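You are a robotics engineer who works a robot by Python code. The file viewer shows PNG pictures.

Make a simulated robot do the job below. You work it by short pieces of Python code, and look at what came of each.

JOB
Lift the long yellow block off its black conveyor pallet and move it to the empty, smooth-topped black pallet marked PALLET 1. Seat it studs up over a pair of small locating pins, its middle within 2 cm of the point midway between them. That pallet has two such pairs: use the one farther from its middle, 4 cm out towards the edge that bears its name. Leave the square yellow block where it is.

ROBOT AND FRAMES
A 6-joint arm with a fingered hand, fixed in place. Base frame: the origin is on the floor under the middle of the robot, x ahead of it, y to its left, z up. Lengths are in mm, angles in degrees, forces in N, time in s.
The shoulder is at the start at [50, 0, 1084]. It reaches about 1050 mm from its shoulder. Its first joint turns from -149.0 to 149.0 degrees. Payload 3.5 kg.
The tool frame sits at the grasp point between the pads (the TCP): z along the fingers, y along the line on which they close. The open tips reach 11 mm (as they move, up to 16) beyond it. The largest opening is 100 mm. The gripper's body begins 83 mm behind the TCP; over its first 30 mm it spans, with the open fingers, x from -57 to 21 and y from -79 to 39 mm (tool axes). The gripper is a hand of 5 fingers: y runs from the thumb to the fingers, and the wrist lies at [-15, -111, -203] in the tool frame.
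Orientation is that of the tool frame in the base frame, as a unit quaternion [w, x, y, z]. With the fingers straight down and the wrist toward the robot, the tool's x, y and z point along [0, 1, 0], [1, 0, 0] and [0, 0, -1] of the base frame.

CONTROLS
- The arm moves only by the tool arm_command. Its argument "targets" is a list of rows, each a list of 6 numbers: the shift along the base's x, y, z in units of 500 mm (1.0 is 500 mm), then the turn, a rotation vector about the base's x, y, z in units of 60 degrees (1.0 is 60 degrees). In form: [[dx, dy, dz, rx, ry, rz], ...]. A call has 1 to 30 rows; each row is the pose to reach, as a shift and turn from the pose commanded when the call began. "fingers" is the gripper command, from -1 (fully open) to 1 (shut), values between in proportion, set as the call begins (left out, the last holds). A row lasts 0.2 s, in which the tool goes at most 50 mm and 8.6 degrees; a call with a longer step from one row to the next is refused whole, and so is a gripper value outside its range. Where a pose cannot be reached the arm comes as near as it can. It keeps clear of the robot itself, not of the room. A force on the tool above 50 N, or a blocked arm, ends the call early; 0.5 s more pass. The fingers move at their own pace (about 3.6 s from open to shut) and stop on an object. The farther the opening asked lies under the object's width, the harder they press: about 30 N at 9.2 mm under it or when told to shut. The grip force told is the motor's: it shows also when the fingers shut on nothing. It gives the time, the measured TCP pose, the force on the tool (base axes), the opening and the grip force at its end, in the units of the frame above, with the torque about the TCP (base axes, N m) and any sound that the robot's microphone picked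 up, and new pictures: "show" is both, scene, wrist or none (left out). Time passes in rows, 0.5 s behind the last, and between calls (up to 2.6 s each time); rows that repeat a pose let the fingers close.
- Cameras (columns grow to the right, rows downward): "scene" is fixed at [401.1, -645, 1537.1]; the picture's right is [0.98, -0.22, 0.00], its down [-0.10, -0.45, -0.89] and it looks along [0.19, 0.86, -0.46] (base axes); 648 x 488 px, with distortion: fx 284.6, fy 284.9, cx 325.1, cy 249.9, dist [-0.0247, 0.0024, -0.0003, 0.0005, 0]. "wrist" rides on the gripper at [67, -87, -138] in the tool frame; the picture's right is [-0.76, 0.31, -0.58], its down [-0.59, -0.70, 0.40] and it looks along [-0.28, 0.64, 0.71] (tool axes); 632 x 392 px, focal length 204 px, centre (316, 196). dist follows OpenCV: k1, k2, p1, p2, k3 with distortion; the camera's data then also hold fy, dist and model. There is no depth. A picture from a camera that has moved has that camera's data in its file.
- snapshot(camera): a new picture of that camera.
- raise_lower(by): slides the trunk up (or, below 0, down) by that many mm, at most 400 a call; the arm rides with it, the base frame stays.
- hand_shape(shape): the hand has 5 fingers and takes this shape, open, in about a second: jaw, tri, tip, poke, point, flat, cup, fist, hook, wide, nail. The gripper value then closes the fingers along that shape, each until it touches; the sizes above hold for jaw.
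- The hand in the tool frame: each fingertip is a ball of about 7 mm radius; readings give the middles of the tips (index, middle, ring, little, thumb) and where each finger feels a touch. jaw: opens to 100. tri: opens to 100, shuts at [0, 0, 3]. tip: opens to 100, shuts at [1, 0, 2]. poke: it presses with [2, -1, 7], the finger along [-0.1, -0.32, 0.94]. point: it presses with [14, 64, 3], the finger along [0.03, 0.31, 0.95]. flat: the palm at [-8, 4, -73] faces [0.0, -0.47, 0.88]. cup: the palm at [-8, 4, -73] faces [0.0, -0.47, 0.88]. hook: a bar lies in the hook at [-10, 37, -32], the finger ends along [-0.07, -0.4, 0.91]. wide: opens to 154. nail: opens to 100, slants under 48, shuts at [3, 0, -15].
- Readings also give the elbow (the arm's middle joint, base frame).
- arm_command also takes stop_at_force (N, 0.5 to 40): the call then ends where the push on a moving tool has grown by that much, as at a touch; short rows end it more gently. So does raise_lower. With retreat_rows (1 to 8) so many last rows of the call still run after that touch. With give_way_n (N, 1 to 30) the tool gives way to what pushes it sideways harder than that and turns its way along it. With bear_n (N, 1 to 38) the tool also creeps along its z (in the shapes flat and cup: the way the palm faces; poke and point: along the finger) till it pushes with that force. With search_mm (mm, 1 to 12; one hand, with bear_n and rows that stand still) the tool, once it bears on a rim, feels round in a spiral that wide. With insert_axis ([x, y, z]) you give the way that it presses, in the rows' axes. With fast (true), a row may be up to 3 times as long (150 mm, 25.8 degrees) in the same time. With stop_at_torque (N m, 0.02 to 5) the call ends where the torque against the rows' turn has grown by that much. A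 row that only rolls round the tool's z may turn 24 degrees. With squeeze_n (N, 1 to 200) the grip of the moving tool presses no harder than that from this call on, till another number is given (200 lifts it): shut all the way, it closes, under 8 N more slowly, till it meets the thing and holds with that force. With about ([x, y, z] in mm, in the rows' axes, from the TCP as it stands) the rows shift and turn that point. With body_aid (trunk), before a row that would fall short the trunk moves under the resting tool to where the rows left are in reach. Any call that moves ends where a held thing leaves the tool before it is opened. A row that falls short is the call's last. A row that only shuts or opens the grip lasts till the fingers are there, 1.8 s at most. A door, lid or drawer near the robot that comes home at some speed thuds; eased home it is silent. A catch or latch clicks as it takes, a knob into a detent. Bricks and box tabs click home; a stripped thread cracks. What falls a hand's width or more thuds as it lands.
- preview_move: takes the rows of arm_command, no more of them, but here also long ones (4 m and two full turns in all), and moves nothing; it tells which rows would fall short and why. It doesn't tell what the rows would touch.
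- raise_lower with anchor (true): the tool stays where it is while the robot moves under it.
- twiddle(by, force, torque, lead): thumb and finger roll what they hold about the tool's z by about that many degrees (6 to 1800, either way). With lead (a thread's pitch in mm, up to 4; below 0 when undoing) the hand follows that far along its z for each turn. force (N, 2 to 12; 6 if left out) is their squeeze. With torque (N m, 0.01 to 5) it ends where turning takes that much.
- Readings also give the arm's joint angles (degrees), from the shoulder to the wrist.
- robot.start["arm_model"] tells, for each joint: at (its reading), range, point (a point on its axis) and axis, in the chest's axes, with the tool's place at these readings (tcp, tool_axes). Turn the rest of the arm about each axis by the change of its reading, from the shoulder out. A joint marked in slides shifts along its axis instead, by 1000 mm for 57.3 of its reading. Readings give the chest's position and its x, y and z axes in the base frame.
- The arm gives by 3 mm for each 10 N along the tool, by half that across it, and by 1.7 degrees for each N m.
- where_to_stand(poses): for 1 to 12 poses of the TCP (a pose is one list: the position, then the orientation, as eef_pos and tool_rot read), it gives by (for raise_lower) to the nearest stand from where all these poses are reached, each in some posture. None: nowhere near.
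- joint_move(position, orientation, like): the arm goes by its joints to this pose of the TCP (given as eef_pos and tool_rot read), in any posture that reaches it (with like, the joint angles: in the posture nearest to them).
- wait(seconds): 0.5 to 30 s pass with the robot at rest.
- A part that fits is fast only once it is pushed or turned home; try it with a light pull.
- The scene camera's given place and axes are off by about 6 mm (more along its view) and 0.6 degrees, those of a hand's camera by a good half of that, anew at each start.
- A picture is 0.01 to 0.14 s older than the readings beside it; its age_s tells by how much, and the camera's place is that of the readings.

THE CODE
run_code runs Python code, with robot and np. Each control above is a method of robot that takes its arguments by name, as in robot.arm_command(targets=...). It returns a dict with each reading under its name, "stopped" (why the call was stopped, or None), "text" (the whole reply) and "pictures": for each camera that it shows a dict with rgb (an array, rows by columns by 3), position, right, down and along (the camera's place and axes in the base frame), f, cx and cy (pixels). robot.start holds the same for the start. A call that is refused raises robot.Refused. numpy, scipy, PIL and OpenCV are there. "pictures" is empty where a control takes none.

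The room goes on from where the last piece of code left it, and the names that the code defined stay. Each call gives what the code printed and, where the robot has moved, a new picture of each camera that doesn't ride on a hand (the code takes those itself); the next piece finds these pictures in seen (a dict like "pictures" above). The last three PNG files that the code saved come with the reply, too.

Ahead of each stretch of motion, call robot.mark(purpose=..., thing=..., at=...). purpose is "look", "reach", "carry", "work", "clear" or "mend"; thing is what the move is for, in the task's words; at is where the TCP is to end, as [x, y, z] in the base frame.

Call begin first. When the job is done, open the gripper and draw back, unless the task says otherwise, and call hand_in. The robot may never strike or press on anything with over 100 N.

Request:
begin()

```text
The code runs in /workdir/runs/start0.
time: 0.0
eef_pos: [278.8, 554.4, 1080.5]
tool_rot: [0.0, 0.707, 0.707, -0.001]
ft_force: [0.1, 0.7, 0.3]
torque: [-0.02, 0.0, -0.03]
grip_width: 100.1
gripper_force: 0.1
shape: jaw
fingertips: [[6.6, 55.0, 0.0], [-11.4, 57.1, 3.3], [-27.8, 57.8, 0.1], [-43.6, 53.5, -20.5], [-0.1, -57.9, 2.0]]
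joint angles: [-77.6, 110.1, 0.0, 6.0, -36.5, -98.8, 68.1]
elbow: [147.4, 446.4, 1251.9]
trunk travel left (down, up): [-579.0, 131.0]
chest position: [-2.0, 2.3, 1083.4]
chest axes: [[1.0, 0.0004, 0.0003], [-0.0004, 1.0, -0.002], [-0.0003, 0.002, 1.0]]
at 0 s; pictures: scene
```

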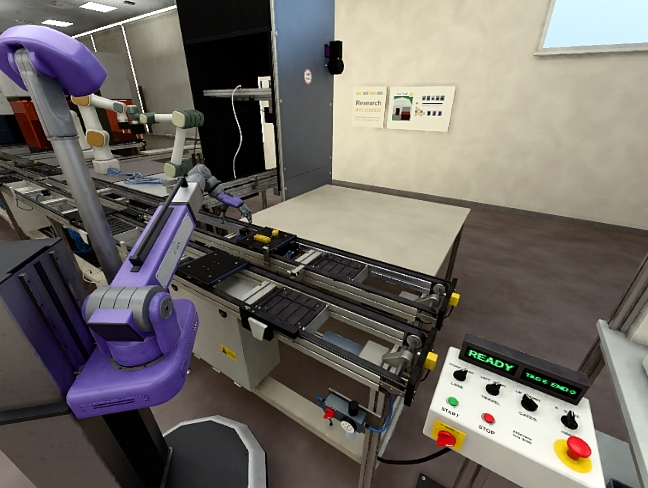

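```python
from PIL import Image
import cv2, json
print(robot.start.keys())
print(robot.start['arm_model'])
s=robot.snapshot(camera='scene'); w=robot.snapshot(camera='wrist')
print(s.keys())
S0=s['pictures']['scene']; W0=w['pictures']['wrist']
for P in (S0,W0): print({k:v for k,v in P.items() if k!='rgb'})
def crop(P,box,k,name):
    im=Image.fromarray(np.asarray(P['rgb']).astype(np.uint8)).crop(box)
    im=im.resize((im.width*k,im.height*k),Image.BICUBIC); im.save(name)
crop(S0,(160,170,360,350),6,'a.png')
crop(W0,(0,0,632,392),2,'b.png')
```

```text
dict_keys(['stopped', 'text', 'time', 'eef_pos', 'tool_rot', 'ft_force', 'torque', 'grip_width', 'gripper_force', 'shape', 'fingertips', 'joint angles', 'elbow', 'trunk travel left (down, up)', 'chest position', 'chest axes', 'pictures', 'arm_model'])
{'at': [-77.6, 110.15, 0.0, 6.01, -36.48, -98.79, 68.13], 'range': [[-147.0, 147.0], [38.0, 138.0], [0.0, 0.0], [0.0, 19.0], [-164.0, 164.0], [-115.0, 115.0], [-172.0, 172.0]], 'point': [[50.2, -1.9, -129.7], [50.3, -2.1, 0.3], [122.9, 327.7, 124.9], [148.1, 442.1, 168.2], [148.1, 442.1, 168.2], [168.2, 533.8, 202.8], [207.3, 533.9, 150.9]], 'axis': [[-0.0003, 0.002, -1.0], [0.9767, -0.2147, -0.0007], [0.0, 0.0, 0.0], [0.2017, 0.9162, 0.3462], [0.2017, 0.9162, 0.3462], [0.7415, -0.3738, 0.5572], [0.6015, 0.0026, -0.7988]], 'slides': [False, False, False, True, False, False, False], 'tcp': [279.4, 549.4, -0.1], 'tool_axes': [[-0.0004, 1.0, 0.0029], [1.0, 0.0004, -0.0003], [-0.0003, 0.0029, -1.0]]}
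dict_keys(['stopped', 'text', 'taken', 'pictures'])
{'position': array([ 401.1, -645. , 1537.1]), 'right': array([ 0.9761, -0.2171,  0.    ]), 'down': array([-0.1008, -0.4531, -0.8858]), 'along': array([ 0.1923,  0.8646, -0.4642]), 'f': 284.6, 'cx': 325.1, 'cy': 249.9, 'fy': 284.9, 'dist': array([-0.0247,  0.0024, -0.0003,  0.0005,  0.    ]), 'model': 'radial', 'age_s': 0.092}
{'position': array([ 193.1,  622.3, 1218.9]), 'right': array([ 0.3072, -0.7554,  0.5787]), 'down': array([-0.7023, -0.5903, -0.3978]), 'along': array([ 0.6422, -0.2843, -0.712 ]), 'f': 204.3, 'cx': 316.0, 'cy': 196.0, 'age_s': 0.104}
at 0 s; pictures: a.png, b.png
```

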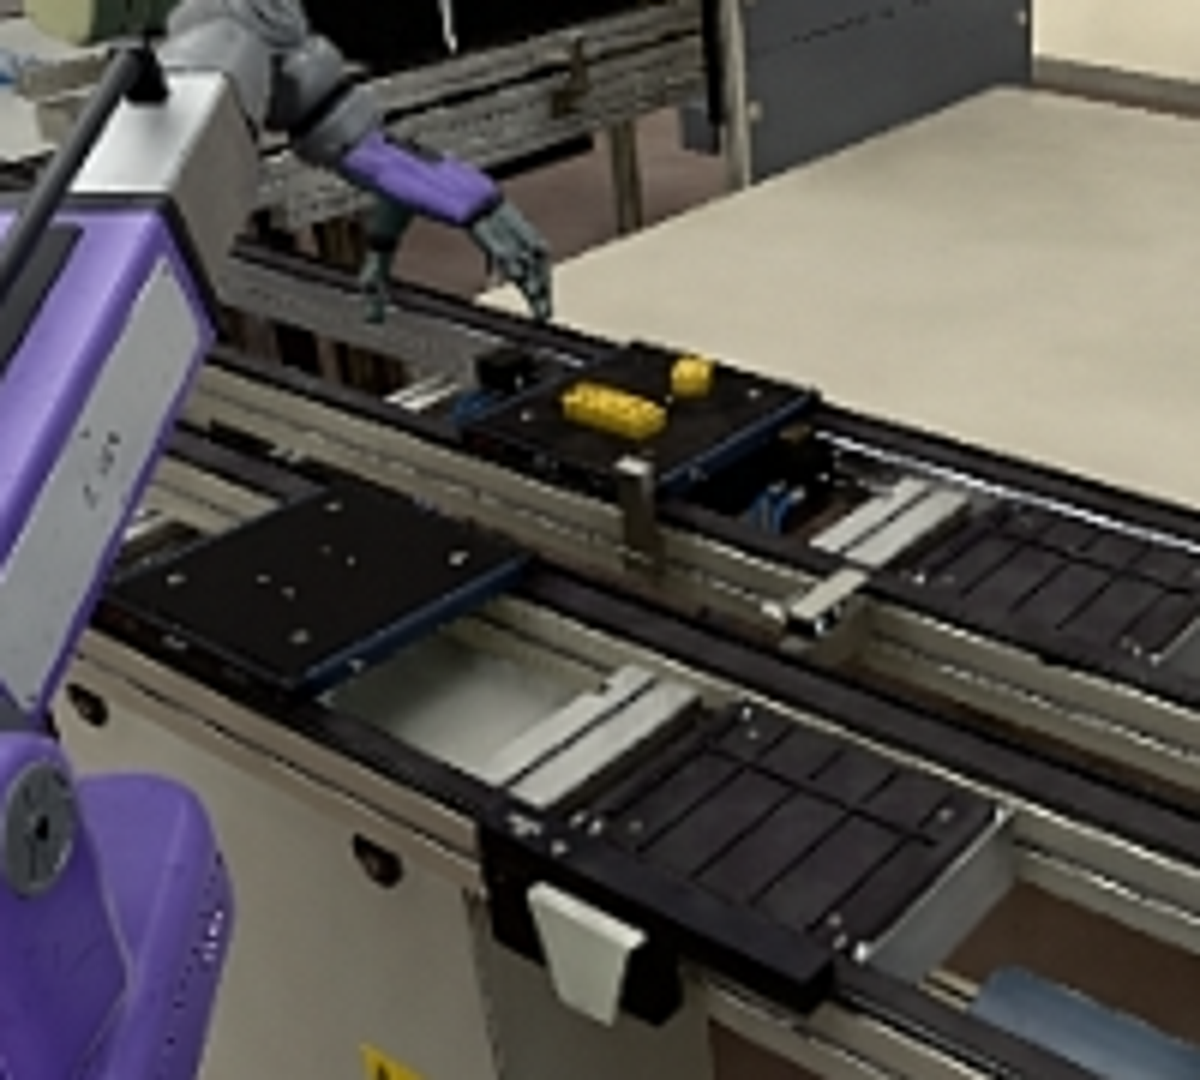

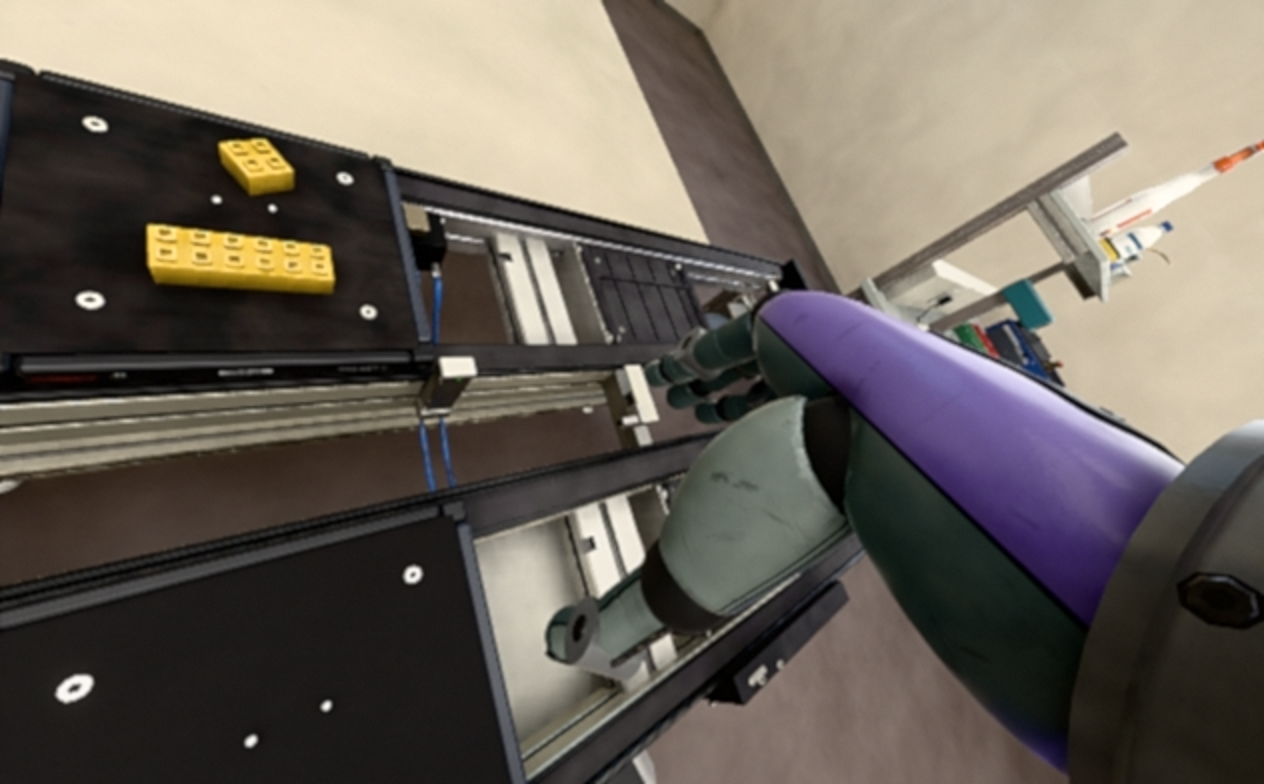

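```python
def avg(cam,n=8):
    Ps=[robot.snapshot(camera=cam)['pictures'][cam] for _ in range(n)]
    P=dict(Ps[-1]); P['rgb']=np.mean([np.asarray(p['rgb'],float) for p in Ps],0); return P
S0=avg('scene'); W0=avg('wrist')
def crop(P,box,k,name,gamma=1.0):
    a=np.clip(np.asarray(P['rgb'],float)/255,0,1)**gamma*255
    im=Image.fromarray(a.astype(np.uint8)).crop(box)
    im=im.resize((im.width*k,im.height*k),Image.BICUBIC); im.save(name)
crop(S0,(170,240,260,300),14,'a.png',0.6)
crop(S0,(225,215,305,265),14,'b.png',0.6)
crop(W0,(0,20,240,210),6,'c.png',0.7)
```

```text
at 0 s; pictures: a.png, b.png, c.png
```

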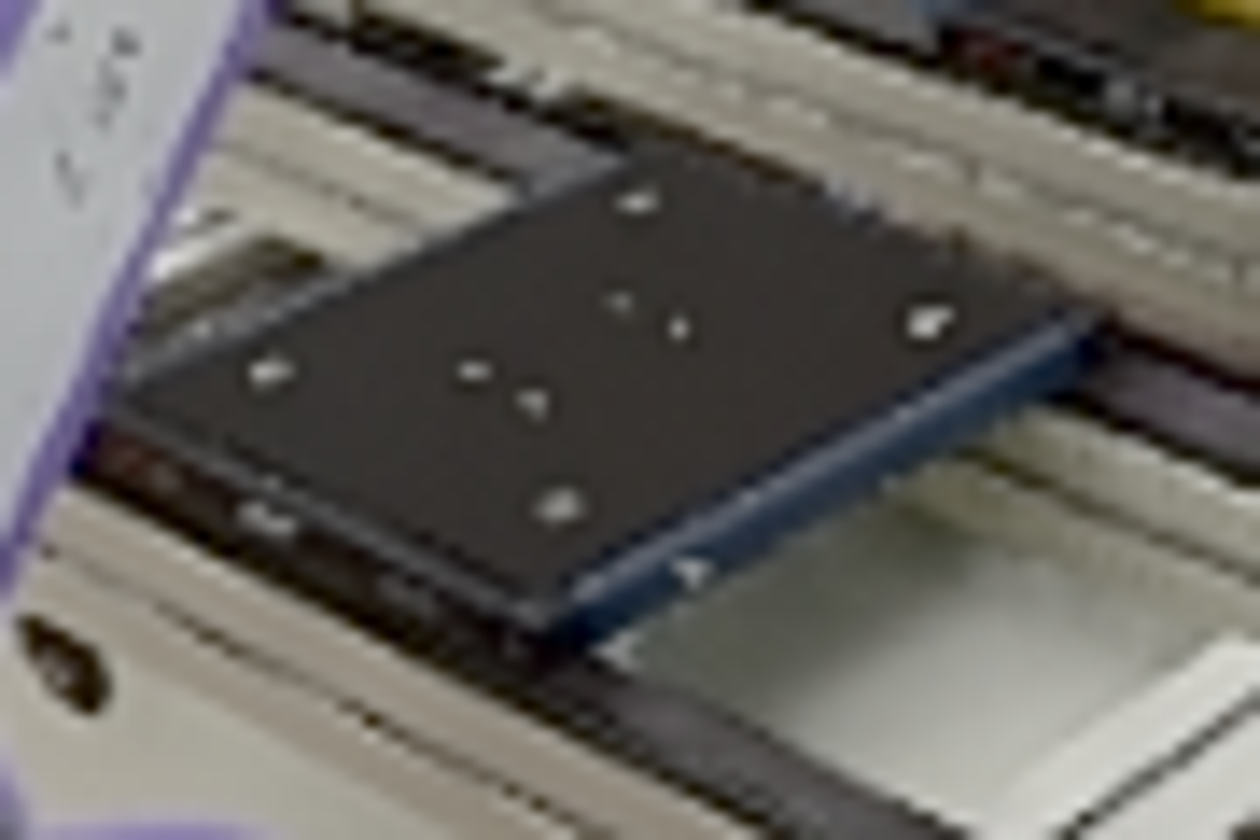

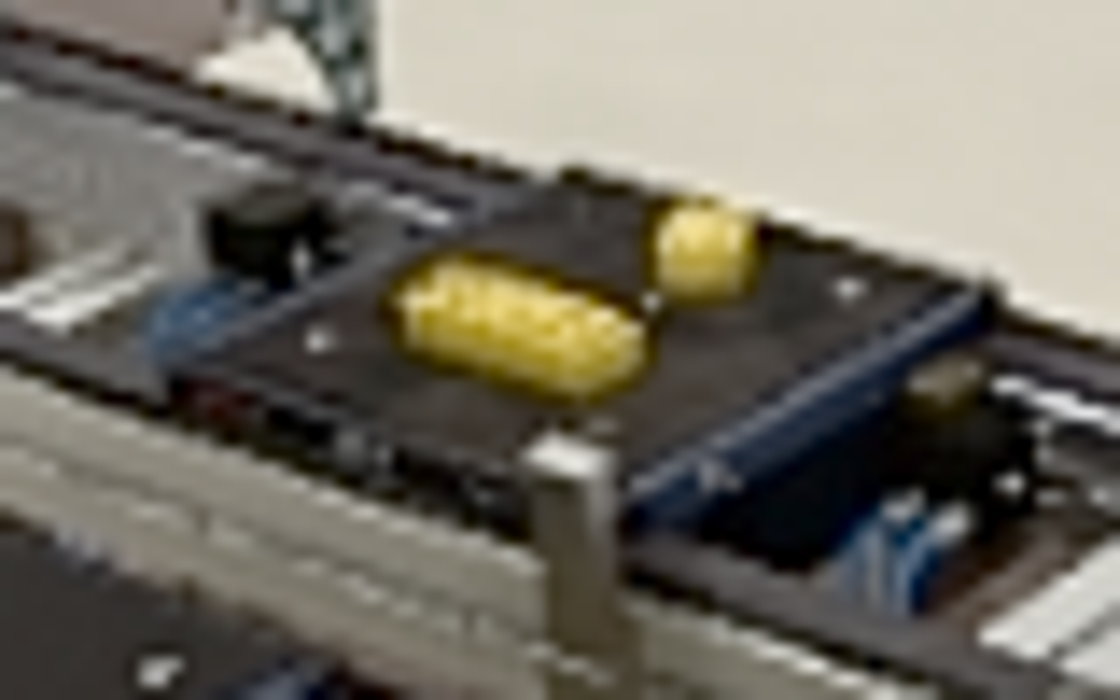

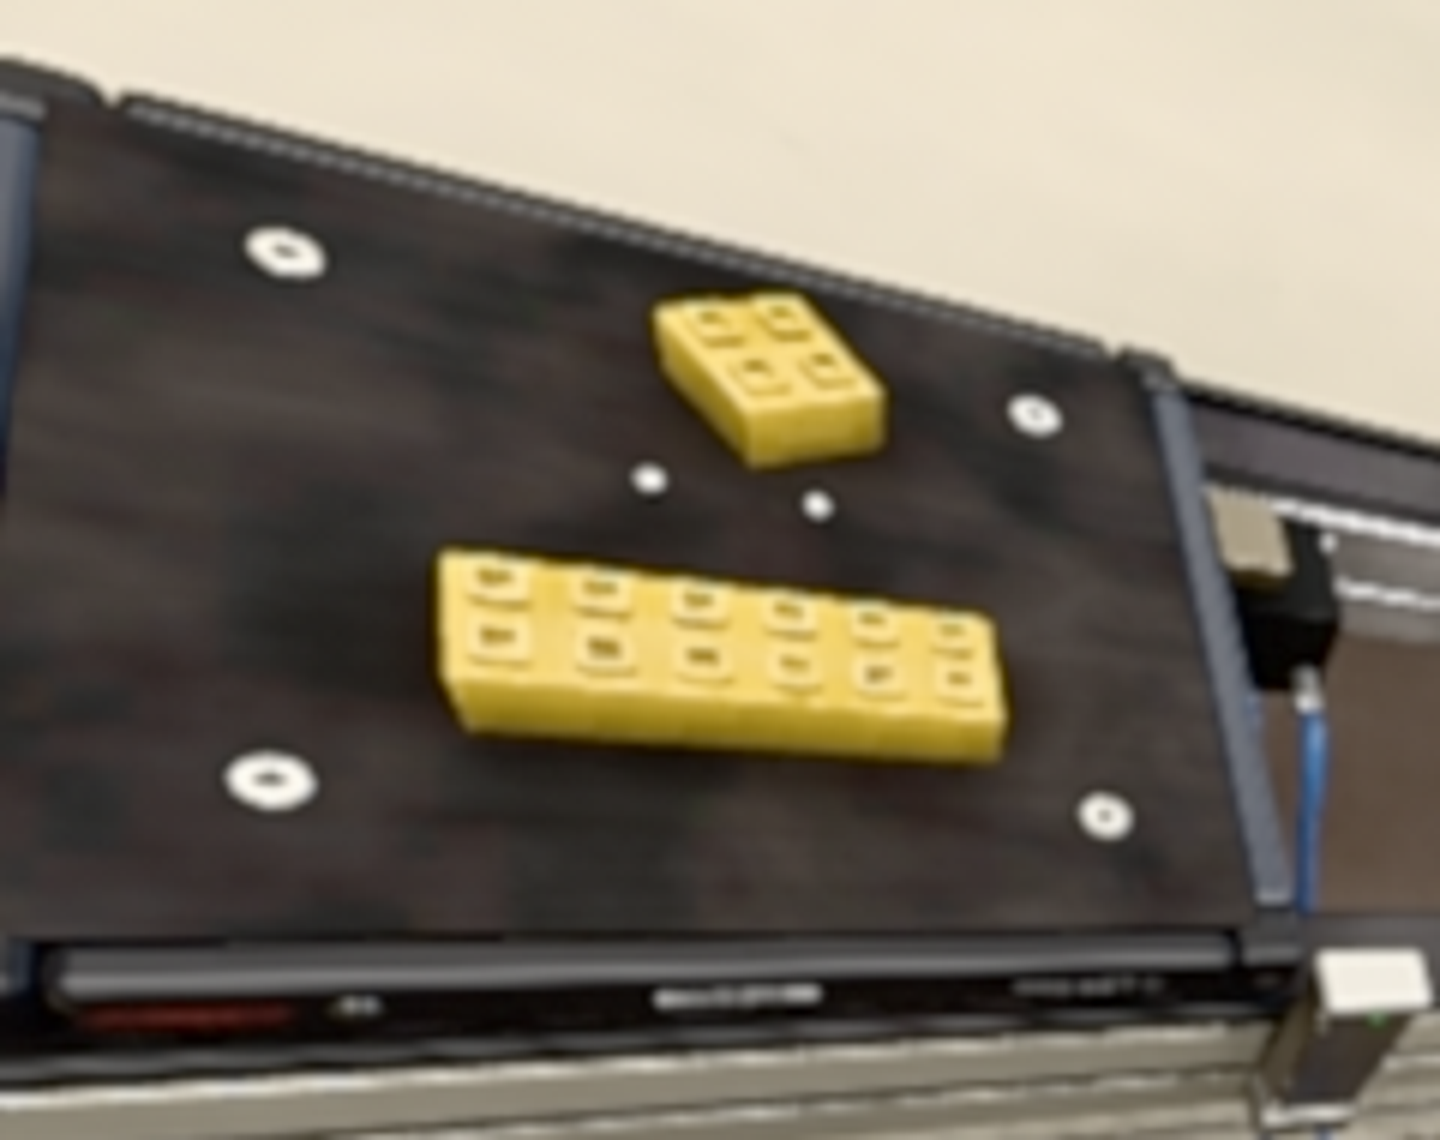

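```python
def ray(P,u,v):
    x=(u-P['cx'])/P['f']; y=(v-P['cy'])/P.get('fy',P['f'])
    if 'dist' in P:
        K=np.array([[P['f'],0,P['cx']],[0,P['fy'],P['cy']],[0,0,1]])
        x,y=cv2.undistortPoints(np.array([[[u,v]]],float),K,np.array(P['dist']))[0,0]
    d=x*np.array(P['right'])+y*np.array(P['down'])+np.array(P['along'])
    return np.array(P['position'],float),d/np.linalg.norm(d)
def proj(P,X):
    X=np.atleast_2d(X)-P['position']; x=X@P['right']/(X@P['along']); y=X@P['down']/(X@P['along'])
    if 'dist' in P:
        k1,k2,p1,p2,k3=P['dist']; r=x*x+y*y; c=1+k1*r+k2*r*r
        x,y=x*c+2*p1*x*y+p2*(r+2*x*x), y*c+p1*(r+2*y*y)+2*p2*x*y
    return np.c_[P['cx']+P['f']*x,P['cy']+P.get('fy',P['f'])*y]
def tri(rs):
    A=sum(np.eye(3)-np.outer(d,d) for o,d in rs); b=sum((np.eye(3)-np.outer(d,d))@o for o,d in rs)
    X=np.linalg.solve(A,b); return X,[round(float(np.linalg.norm(np.cross(X-o,d))),1) for o,d in rs]
def onz(P,u,v,z):
    o,d=ray(P,u,v); return o+d*(z-o[2])/d[2]
np.set_printoptions(precision=1,suppress=True)
sa=lambda u,v:(170+u/14,240+v/14); sb=lambda u,v:(225+u/14,215+v/14); wc=lambda u,v:(u/6,20+v/6)
pairs={'A':(sa(637,202),(37,344)),'B':(sa(928,322),(206.5,287)),'p1':(sa(620,301),(125.3,370.5)),'p2':(sa(679,326),(163,353)),
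's1':(sb(317,338),wc(270,780)),'s2':(sb(850,288),wc(1035,414)),'s3':(sb(600,432),wc(1105,816)),'sp':(sb(652,300),wc(817,505))}
for k,(a,b) in pairs.items(): print(k,*tri([ray(S0,*a),ray(W0,*b)]))
crop(W0,(0,165,240,205),6,'c.png',0.6)
crop(W0,(0,240,280,392),5,'b.png',0.6)
```

```text
A [136.4 686.3 860.5] [0.5, 0.5]
B [242.7 579.6 858.6] [0.1, 0.1]
p1 [140.2 604.  865.8] [1.3, 1.3]
p2 [162.6 580.6 866.6] [0.5, 0.5]
s1 [292.6 842.  857.8] [2.6, 2.6]
s2 [503.2 839.5 860.2] [2.4, 2.4]
s3 [398.9 735.5 857.3] [2.6, 2.6]
sp [424.6 841.  862.5] [3.1, 3.1]
at 0 s; pictures: c.png, b.png
```

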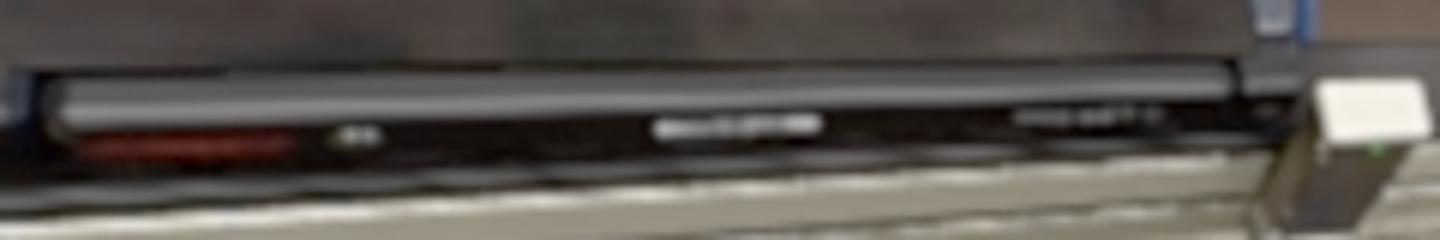

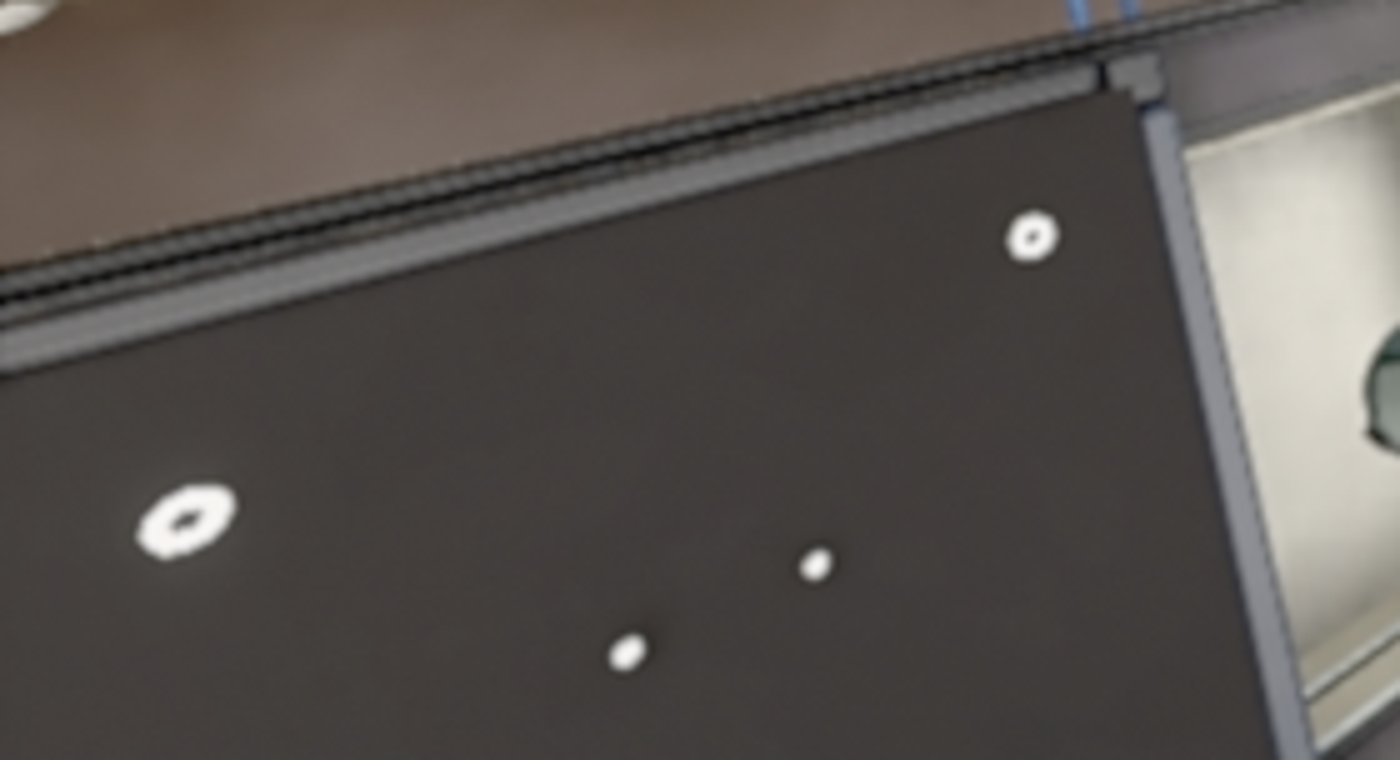

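```python
for k,p in dict(A=(637,202),B=(928,322),C=(560,507),D=(268,372)).items(): print(k,onz(S0,*sa(*p),859))
for k,p in dict(p1=(620,301),p2=(679,326),p3=(473,371),p4=(533,400)).items(): print(k,onz(S0,*sa(*p),859),onz(S0,*sa(*p),865))
for p in [(286,251),(1035,414),(1105,816),(270,780)]: print('screw',onz(W0,*wc(*p),859))
for p in [(649,479),(817,505)]: print('pin',onz(W0,*wc(*p),859),onz(W0,*wc(*p),865))
for p in [(468,731),(1000,761)]: print('bottom',onz(W0,*wc(*p),859))
for z in (875,878,882):
    print(z,[onz(W0,*wc(*p),z) for p in [(441,549),(992,614),(1005,713),(447,678)]])
def top(P,c,half,z,k,name,ang=-45,gamma=0.7):
    a=np.radians(ang); e1=np.array([np.cos(a),np.sin(a),0]); e2=np.array([-np.sin(a),np.cos(a),0])
    n=int(2*half*k); g=(np.arange(n)+.5)/k-half
    U,V=np.meshgrid(g,-g); X=np.array([c[0],c[1],z])+U.reshape(-1,1)*e1+V.reshape(-1,1)*e2
    uv=(proj(P,X)-0.5).astype(np.float32).reshape(n,n,2)
    im=cv2.remap((np.clip(np.asarray(P['rgb'],float)/255,0,1)**gamma*255).astype(np.float32),uv[...,0],uv[...,1],cv2.INTER_CUBIC)
    Image.fromarray(np.clip(im,0,255).astype(np.uint8)).save(name)
top(W0,(398,840),130,880,4,'a.png')
top(S0,(140,580),150,859,3,'b.png')
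```

```text
A [136.3 689.3 859. ]
B [242.9 579.  859. ]
C [135.8 485.2 859. ]
D [ 29.6 592.3 859. ]
p1 [138.8 616.4 859. ] [141.2 605.2 865. ]
p2 [160.5 594.4 859. ] [162.6 583.4 865. ]
p3 [ 96.5 578.3 859. ] [ 99.2 567.4 865. ]
p4 [118.6 554.6 859. ] [121.1 544.  865. ]
screw [401.1 947.9 859. ]
screw [507.2 841.9 859. ]
screw [400.8 736.2 859. ]
screw [294.8 842.5 859. ]
pin [406.5 868.6 859. ] [403.  864.5 865. ]
pin [430.4 845.3 859. ] [426.5 841.6 865. ]
bottom [325.3 833.7 859. ]
bottom [396.3 764.3 859. ]
875 [array([351.4, 860.9, 875. ]), array([424.2, 790.1, 875. ]), array([400.3, 767.1, 875. ]), array([327. , 835.8, 875. ])]
878 [array([350. , 858.8, 878. ]), array([422.2, 788.6, 878. ]), array([398.5, 765.8, 878. ]), array([325.8, 834. , 878. ])]
882 [array([348.1, 856.1, 882. ]), array([419.5, 786.7, 882. ]), array([396.1, 764.1, 882. ]), array([324.2, 831.5, 882. ])]
at 0 s; pictures: a.png, b.png
```

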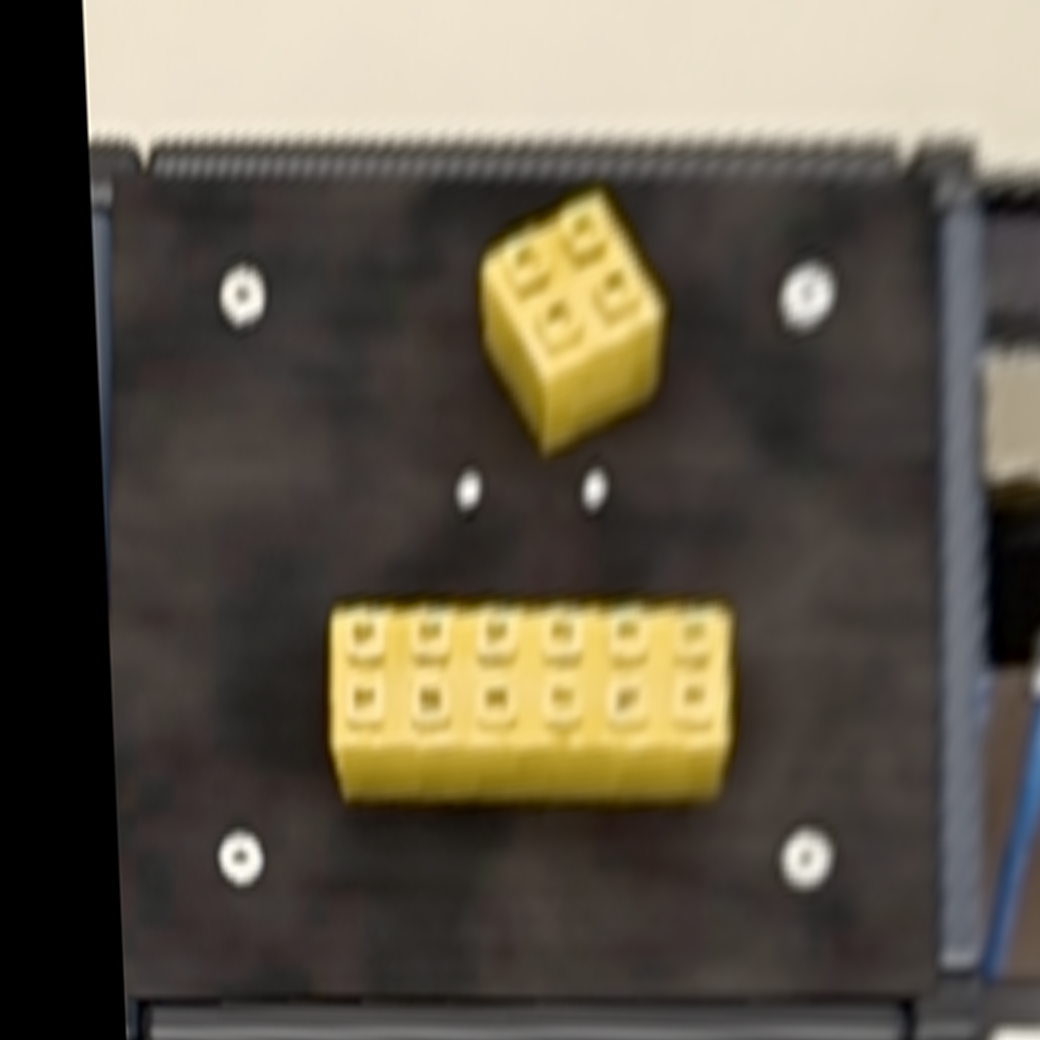

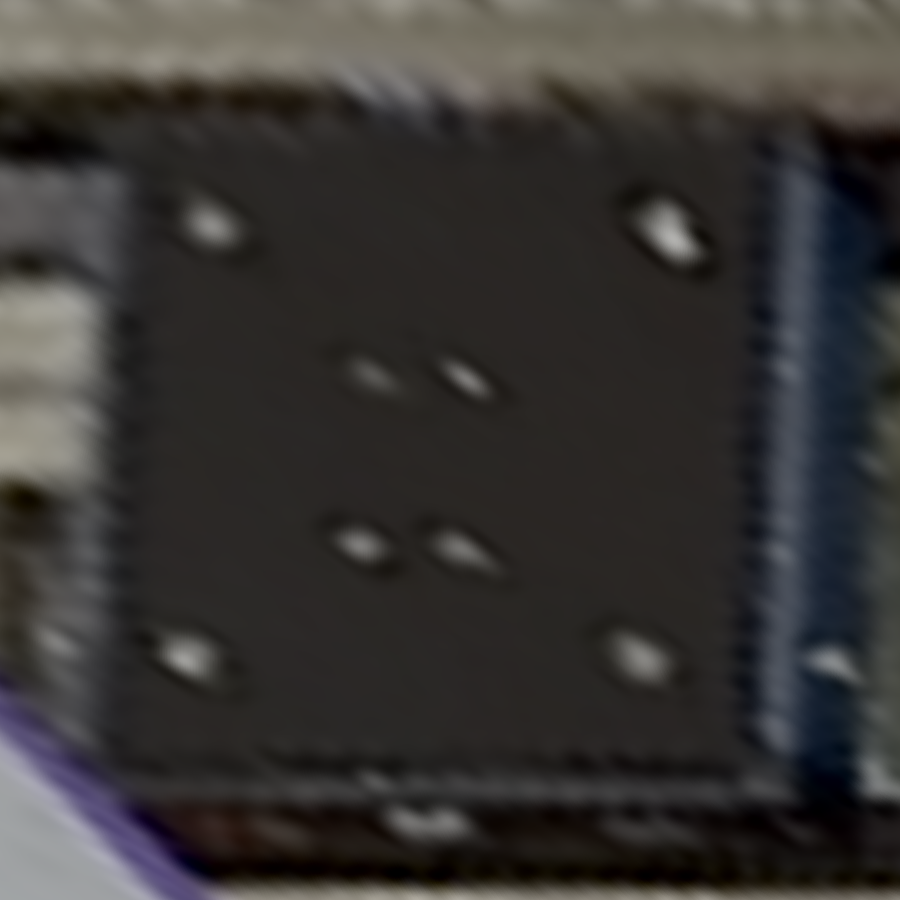

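```python
from scipy.spatial.transform import Rotation as Rot
R0=np.array([[0,1,0],[1,0,0],[0,0,-1]],float).T
def Ryaw(a): return Rot.from_euler('z',a,degrees=True).as_matrix()@R0
def quat(R):
    q=Rot.from_matrix(R).as_quat(); return [float(q[3]),float(q[0]),float(q[1]),float(q[2])]
q=quat(Ryaw(45))
poses=[[374,812,950]+q,[374,812,875]+q,[110,551,930]+q,[110,551,872]+q]
print(robot.where_to_stand(poses=poses)['text'])
p0=np.array(robot.start['eef_pos'])
rows=[list((np.array(p[:3])-p0)/500)+[0,0,0.75] for p in poses]
print(robot.preview_move(targets=rows)['text'])
crop(S0,(0,100,330,488),4,'a.png',0.7)
```

```text
by: None
would fall short: row 3, 4 (row 3: joint 3 at its end (1 is at the shoulder); short by 28.0 mm and 0.0 degrees; the last pose is in reach with the trunk moved by -200.0 mm; with body_aid the robot looks for a place from which the rows are in reach)
fingertips at the last pose, as now bent (base frame): [[145.0, 592.0, 874.0], [158.0, 582.0, 870.0], [170.0, 570.0, 874.0], [178.0, 556.0, 895.0], [69.0, 508.0, 871.0]]
at 0 s; pictures: scene, a.png
```

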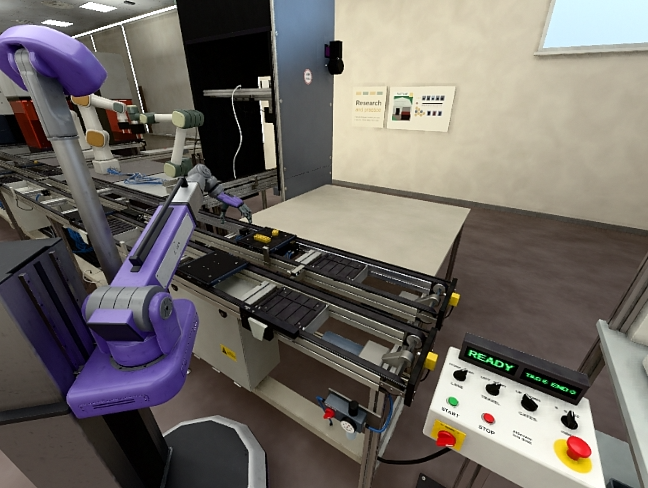

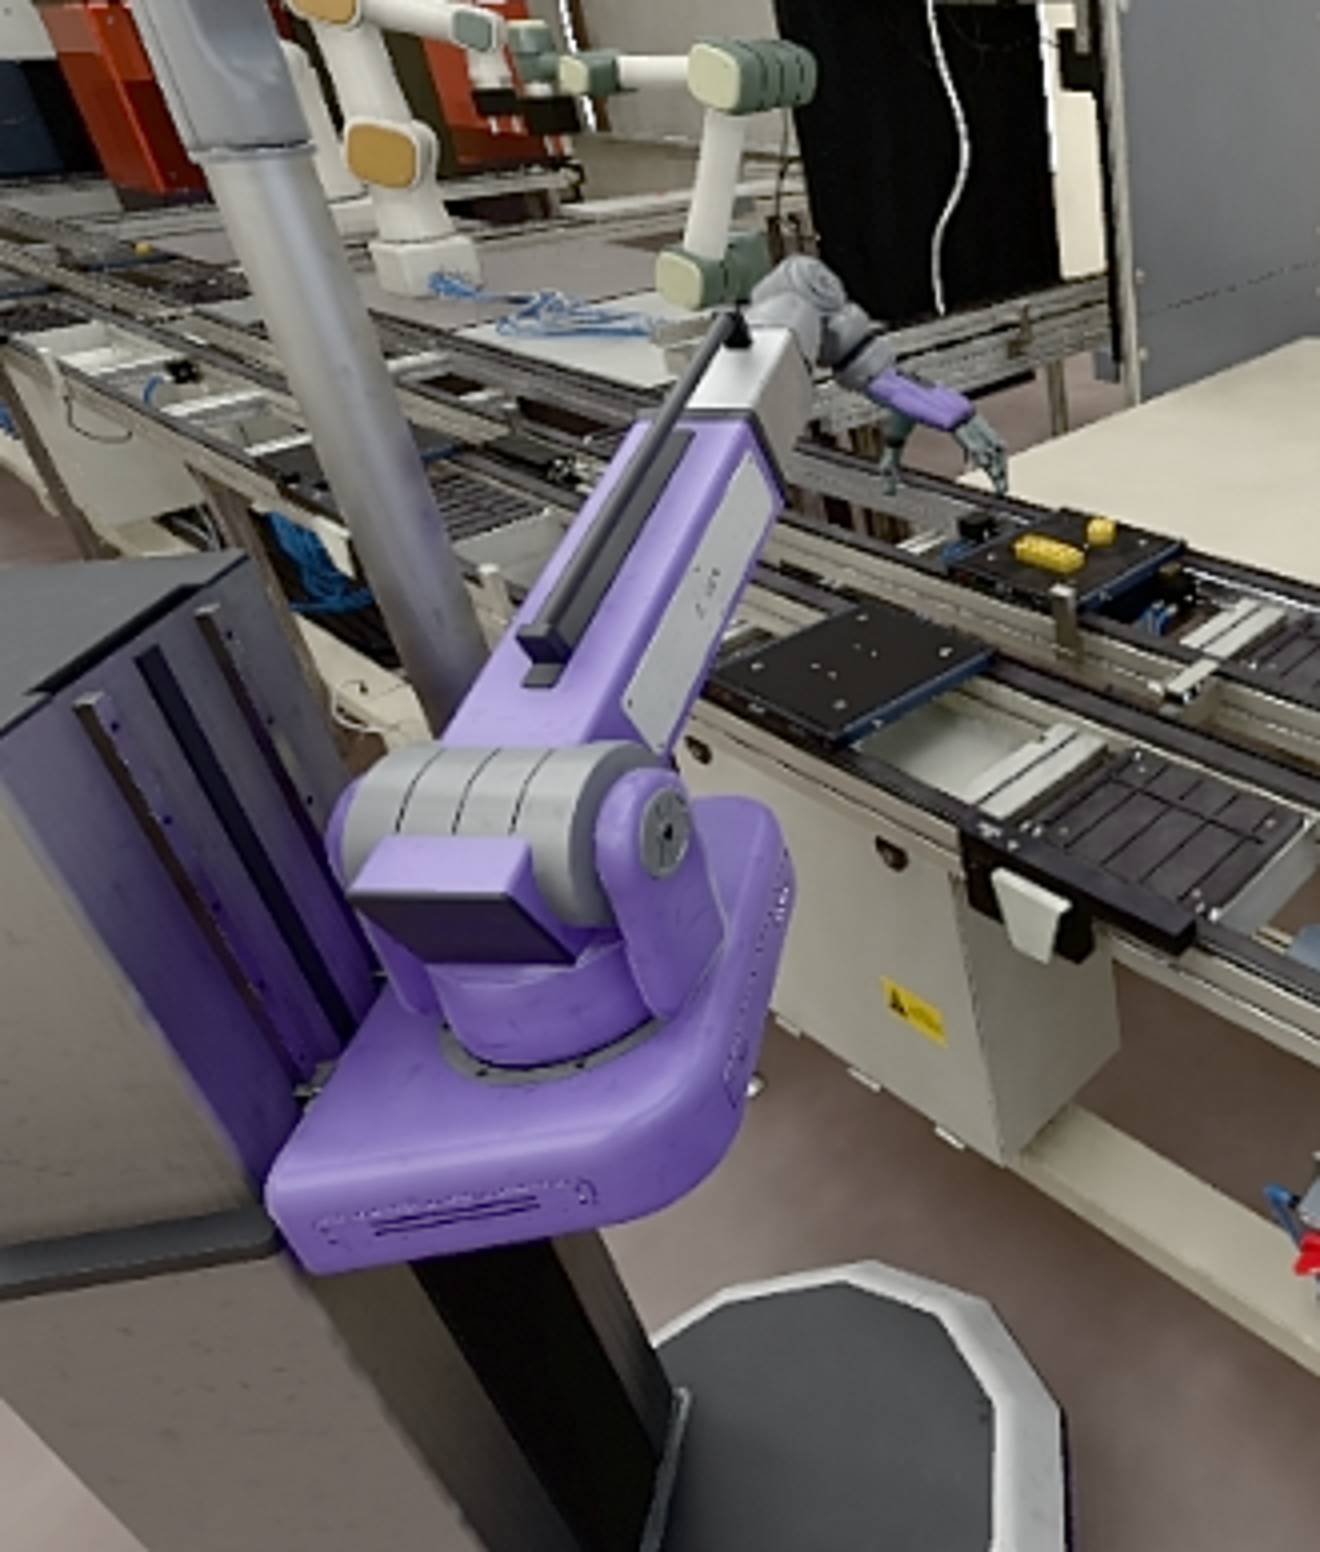

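```python
e1=np.array([1,-1,0])/2**.5; e2=np.array([1,1,0])/2**.5; ez=np.array([0,0,1.])
def Rg(t,yaw=45): return Ryaw(yaw)@Rot.from_euler('y',-t,degrees=True).as_matrix()
for t in (12,15,18):
    R=Rg(t); print(t,'wrist',R@np.array([-15,-111,-203]))
    rv=Rot.from_matrix(R@R0.T).as_rotvec(degrees=True)/60
    rows=[list((np.array(p)-p0)/500)+list(rv) for p in ([374,812,950],[374,812,875],[110,551,930],[110,551,872],[106,543,872])]
    print(robot.preview_move(targets=rows)['text'])
# sensor post
print(tri([ray(S0,*sb(568,455)),ray(W0,*wc(1372,980))]))
```

```text
12 wrist [-98.  -59.  201.7]
every row is in reach
fingertips at the last pose, as now bent (base frame): [[141.0, 584.0, 872.0], [155.0, 573.0, 872.0], [166.0, 562.0, 879.0], [170.0, 552.0, 903.0], [66.0, 500.0, 871.0]]
15 wrist [-105.4  -51.6  200. ]
every row is in reach
fingertips at the last pose, as now bent (base frame): [[141.0, 584.0, 872.0], [155.0, 573.0, 873.0], [166.0, 562.0, 881.0], [169.0, 553.0, 905.0], [66.0, 500.0, 871.0]]
18 wrist [-112.8  -44.2  197.7]
every row is in reach
fingertips at the last pose, as now bent (base frame): [[141.0, 584.0, 872.0], [155.0, 573.0, 873.0], [165.0, 563.0, 882.0], [168.0, 554.0, 907.0], [66.0, 500.0, 871.0]]
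(array([386. , 648.3, 891.5]), [1.1, 1.1])
at 0 s; pictures: scene
```

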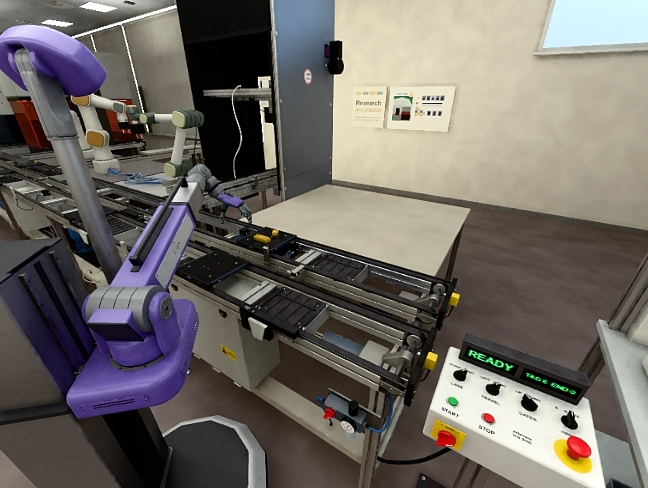

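```python
def Rof(r):
    w,x,y,z=r['tool_rot']; return Rot.from_quat([x,y,z,w]).as_matrix()
cmdp=p0.copy(); cmdR=R0.copy()
def send(ps,Rs=None,**kw):
    global cmdp,cmdR,last
    if Rs is None: Rs=[cmdR]*len(ps)
    rows=[[float(v) for v in list((np.array(p)-cmdp)/500)+list(Rot.from_matrix(R@cmdR.T).as_rotvec(degrees=True)/60)] for p,R in zip(ps,Rs)]
    last=robot.arm_command(targets=rows,**kw)
    cmdp=np.array(ps[-1],float); cmdR=Rs[-1]
    print(last['text']); return last
def ease(n): 
    t=np.arange(1,n+1)/n; return t*t*(3-2*t)
def bez(pts,s):
    pts=[np.array(p,float) for p in pts]
    while len(pts)>1: pts=[a*(1-s)+b*s for a,b in zip(pts,pts[1:])]
    return pts[0]
def slerp(Ra,Rb,s): return Rot.from_rotvec(Rot.from_matrix(Rb@Ra.T).as_rotvec()*s).as_matrix()@Ra
RG=Rg(14)
hover=np.array([374,812,930.])
robot.mark(purpose='reach',thing='long yellow block',at=[374,812,876])
r=robot.hand_shape(shape='tri'); print(r['text'])
ss=ease(14)
send([bez([p0,[374,812,1040],hover],s) for s in ss],[slerp(R0,RG,s) for s in ss],fingers=-0.2)
W1=avg('wrist'); S1=avg('scene'); r1=last
crop(W1,(0,0,632,392),2,'a.png',0.8)
crop(S1,(200,170,320,270),9,'b.png',0.7)
```

```text
time: 0.9
eef_pos: [279.2, 553.8, 1081.2]
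tool_rot: [0.0, 0.707, 0.707, -0.001]
ft_force: [-0.1, 0.3, -0.6]
torque: [-0.01, 0.01, -0.02]
grip_width: 99.7
gripper_force: 0.0
shape: tri
fingertips: [[9.2, 54.6, -0.1], [-9.2, 56.4, 3.7], [-24.4, -14.7, -34.6], [-35.4, -13.4, -41.1], [-0.1, -57.9, 2.0]]
joint angles: [-77.6, 110.2, 0.0, 6.0, -36.5, -98.8, 68.1]
elbow: [147.4, 446.4, 1251.9]
trunk travel left (down, up): [-579.0, 131.0]
chest position: [-2.0, 2.3, 1083.4]
chest axes: [[1.0, 0.0, 0.0003], [0.0, 1.0, -0.002], [-0.0003, 0.002, 1.0]]
time: 4.7
eef_pos: [374.4, 809.3, 931.3]
tool_rot: [0.112, 0.381, 0.917, -0.048]
ft_force: [0.4, 0.2, -0.2]
torque: [0.03, -0.02, 0.0]
grip_width: 60.7
gripper_force: 0.1
shape: tri
fingertips: [[9.4, 37.5, 3.7], [-9.1, 37.2, 3.7], [-24.1, -17.5, -41.0], [-32.8, -15.9, -49.0], [0.4, -38.0, 2.9]]
joint angles: [-73.6, 93.6, 0.0, 17.6, -29.6, -67.4, 29.1]
elbow: [246.0, 654.4, 1129.0]
joints allow a turn about the tool's z of: [20.0, -60.0]
trunk travel left (down, up): [-579.0, 131.0]
chest position: [-0.6, 2.3, 1083.8]
chest axes: [[1.0, 0.0, 0.0], [0.0, 1.0, -0.0025], [0.0, 0.0025, 1.0]]
at 5 s; pictures: scene, a.png, b.png
```

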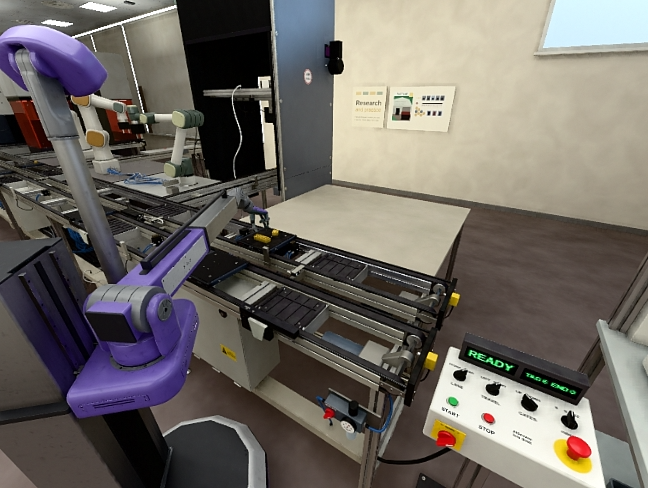

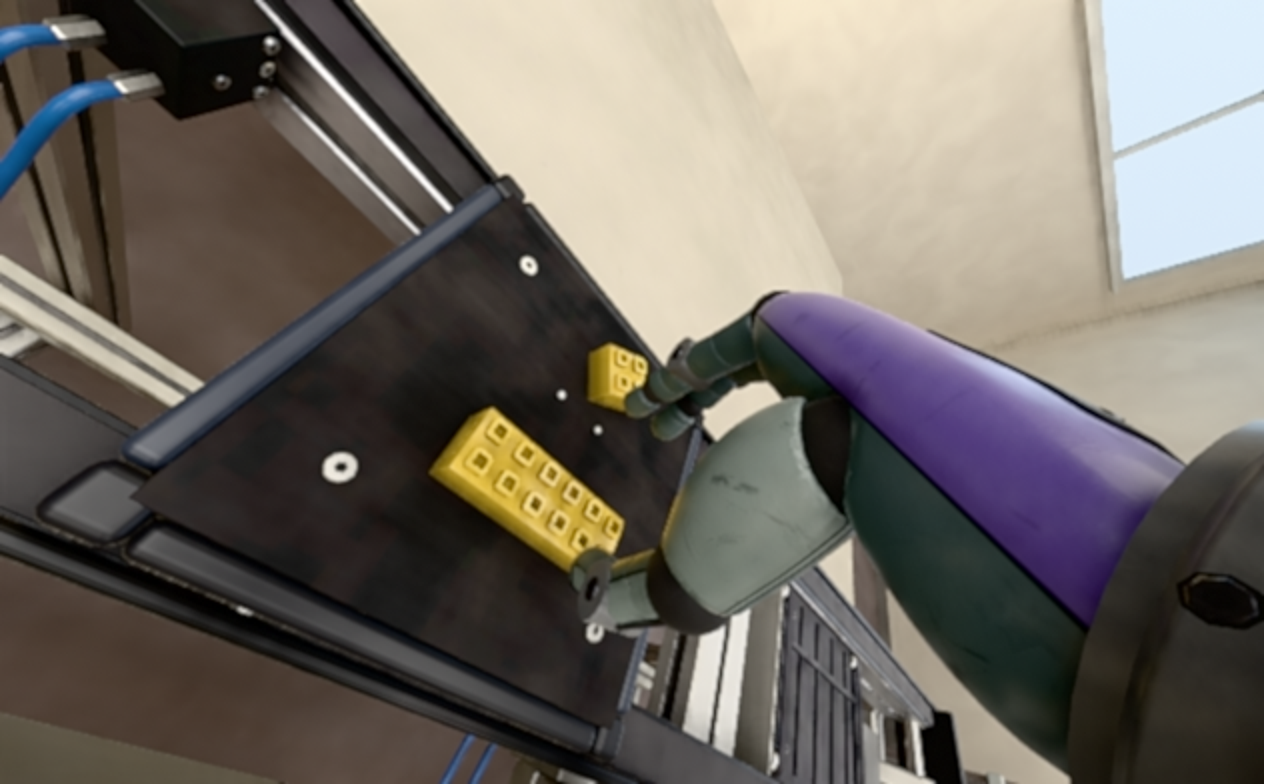

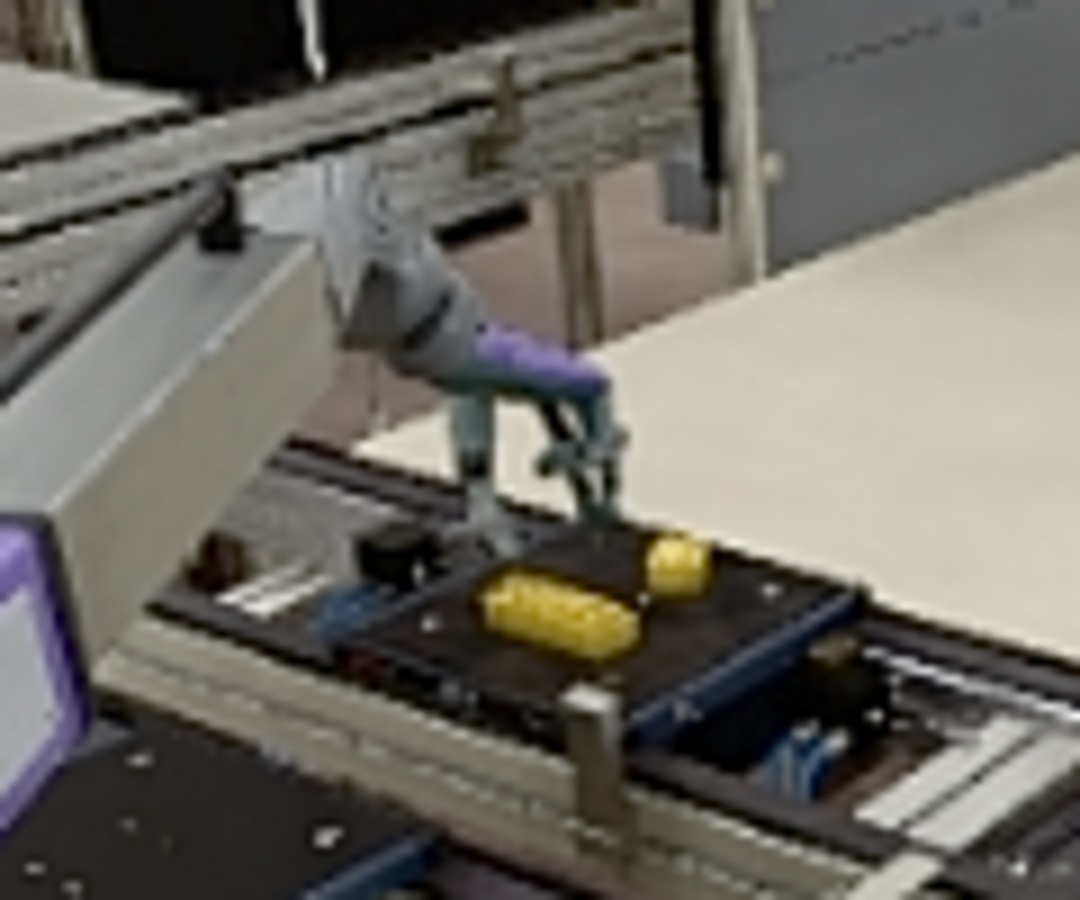

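```python
def blob(P,u,v,r):
    a=np.asarray(P['rgb'],float).mean(2)
    for _ in range(2):
        Y,X=np.mgrid[:a.shape[0],:a.shape[1]]; m=(X+.5-u)**2+(Y+.5-v)**2<r*r
        lo=np.percentile(a[m],20); hi=a[m].max()
        wgt=np.clip((a-lo)/(hi-lo)-0.2,0,0.5)*m
        u=((X+.5)*wgt).sum()/wgt.sum(); v=((Y+.5)*wgt).sum()/wgt.sum()
    return float(u),float(v)
o0={'sNL':blob(W0,*wc(270,780),11),'sFL':blob(W0,*wc(286,251),10),'sFR':blob(W0,*wc(1035,414),8),'sNR':blob(W0,*wc(1105,816),8),'sp1':blob(W0,*wc(649,479),5),'sp2':blob(W0,*wc(817,505),5),
'tFL':blob(W0,37,344,15),'tFR':blob(W0,206.5,287,9),'tp1':blob(W0,125.3,370.5,7),'tp2':blob(W0,163,353,7)}
o1={'sNL':blob(W1,170,233.5,13),'sFL':blob(W1,264.5,132.5,8),'sp1':blob(W1,281,197.5,5),'sp2':blob(W1,299,215,5)}
for k in o1: print(k,*tri([ray(W0,*o0[k]),ray(W1,*o1[k])]),onz(W1,*o1[k],859))
crop(W1,(200,185,330,330),9,'a.png',1.0)
top(W1,(374,812),80,878,6,'b.png',gamma=1)
print({k:v for k,v in W1.items() if k!='rgb'})
```

```text
sNL [290.1 833.8 872.7] [0.7, 0.7] [292.8 835.  859. ]
sFL [393.9 936.9 870.3] [0.3, 0.3] [403. 944. 859.]
sp1 [396.2 856.5 875.8] [0.5, 0.5] [410.1 859.9 859. ]
sp2 [418.5 834.1 876.2] [0.6, 0.6] [435.1 835.3 859. ]
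{'position': array([ 244.3,  818.9, 1048.9]), 'right': array([ 0.6, -0.2,  0.7]), 'down': array([-0. , -1. , -0.2]), 'along': array([ 0.8,  0.1, -0.6]), 'f': 204.3, 'cx': 316.0, 'cy': 196.0, 'age_s': 0.122}
at 5 s; pictures: a.png, b.png
```

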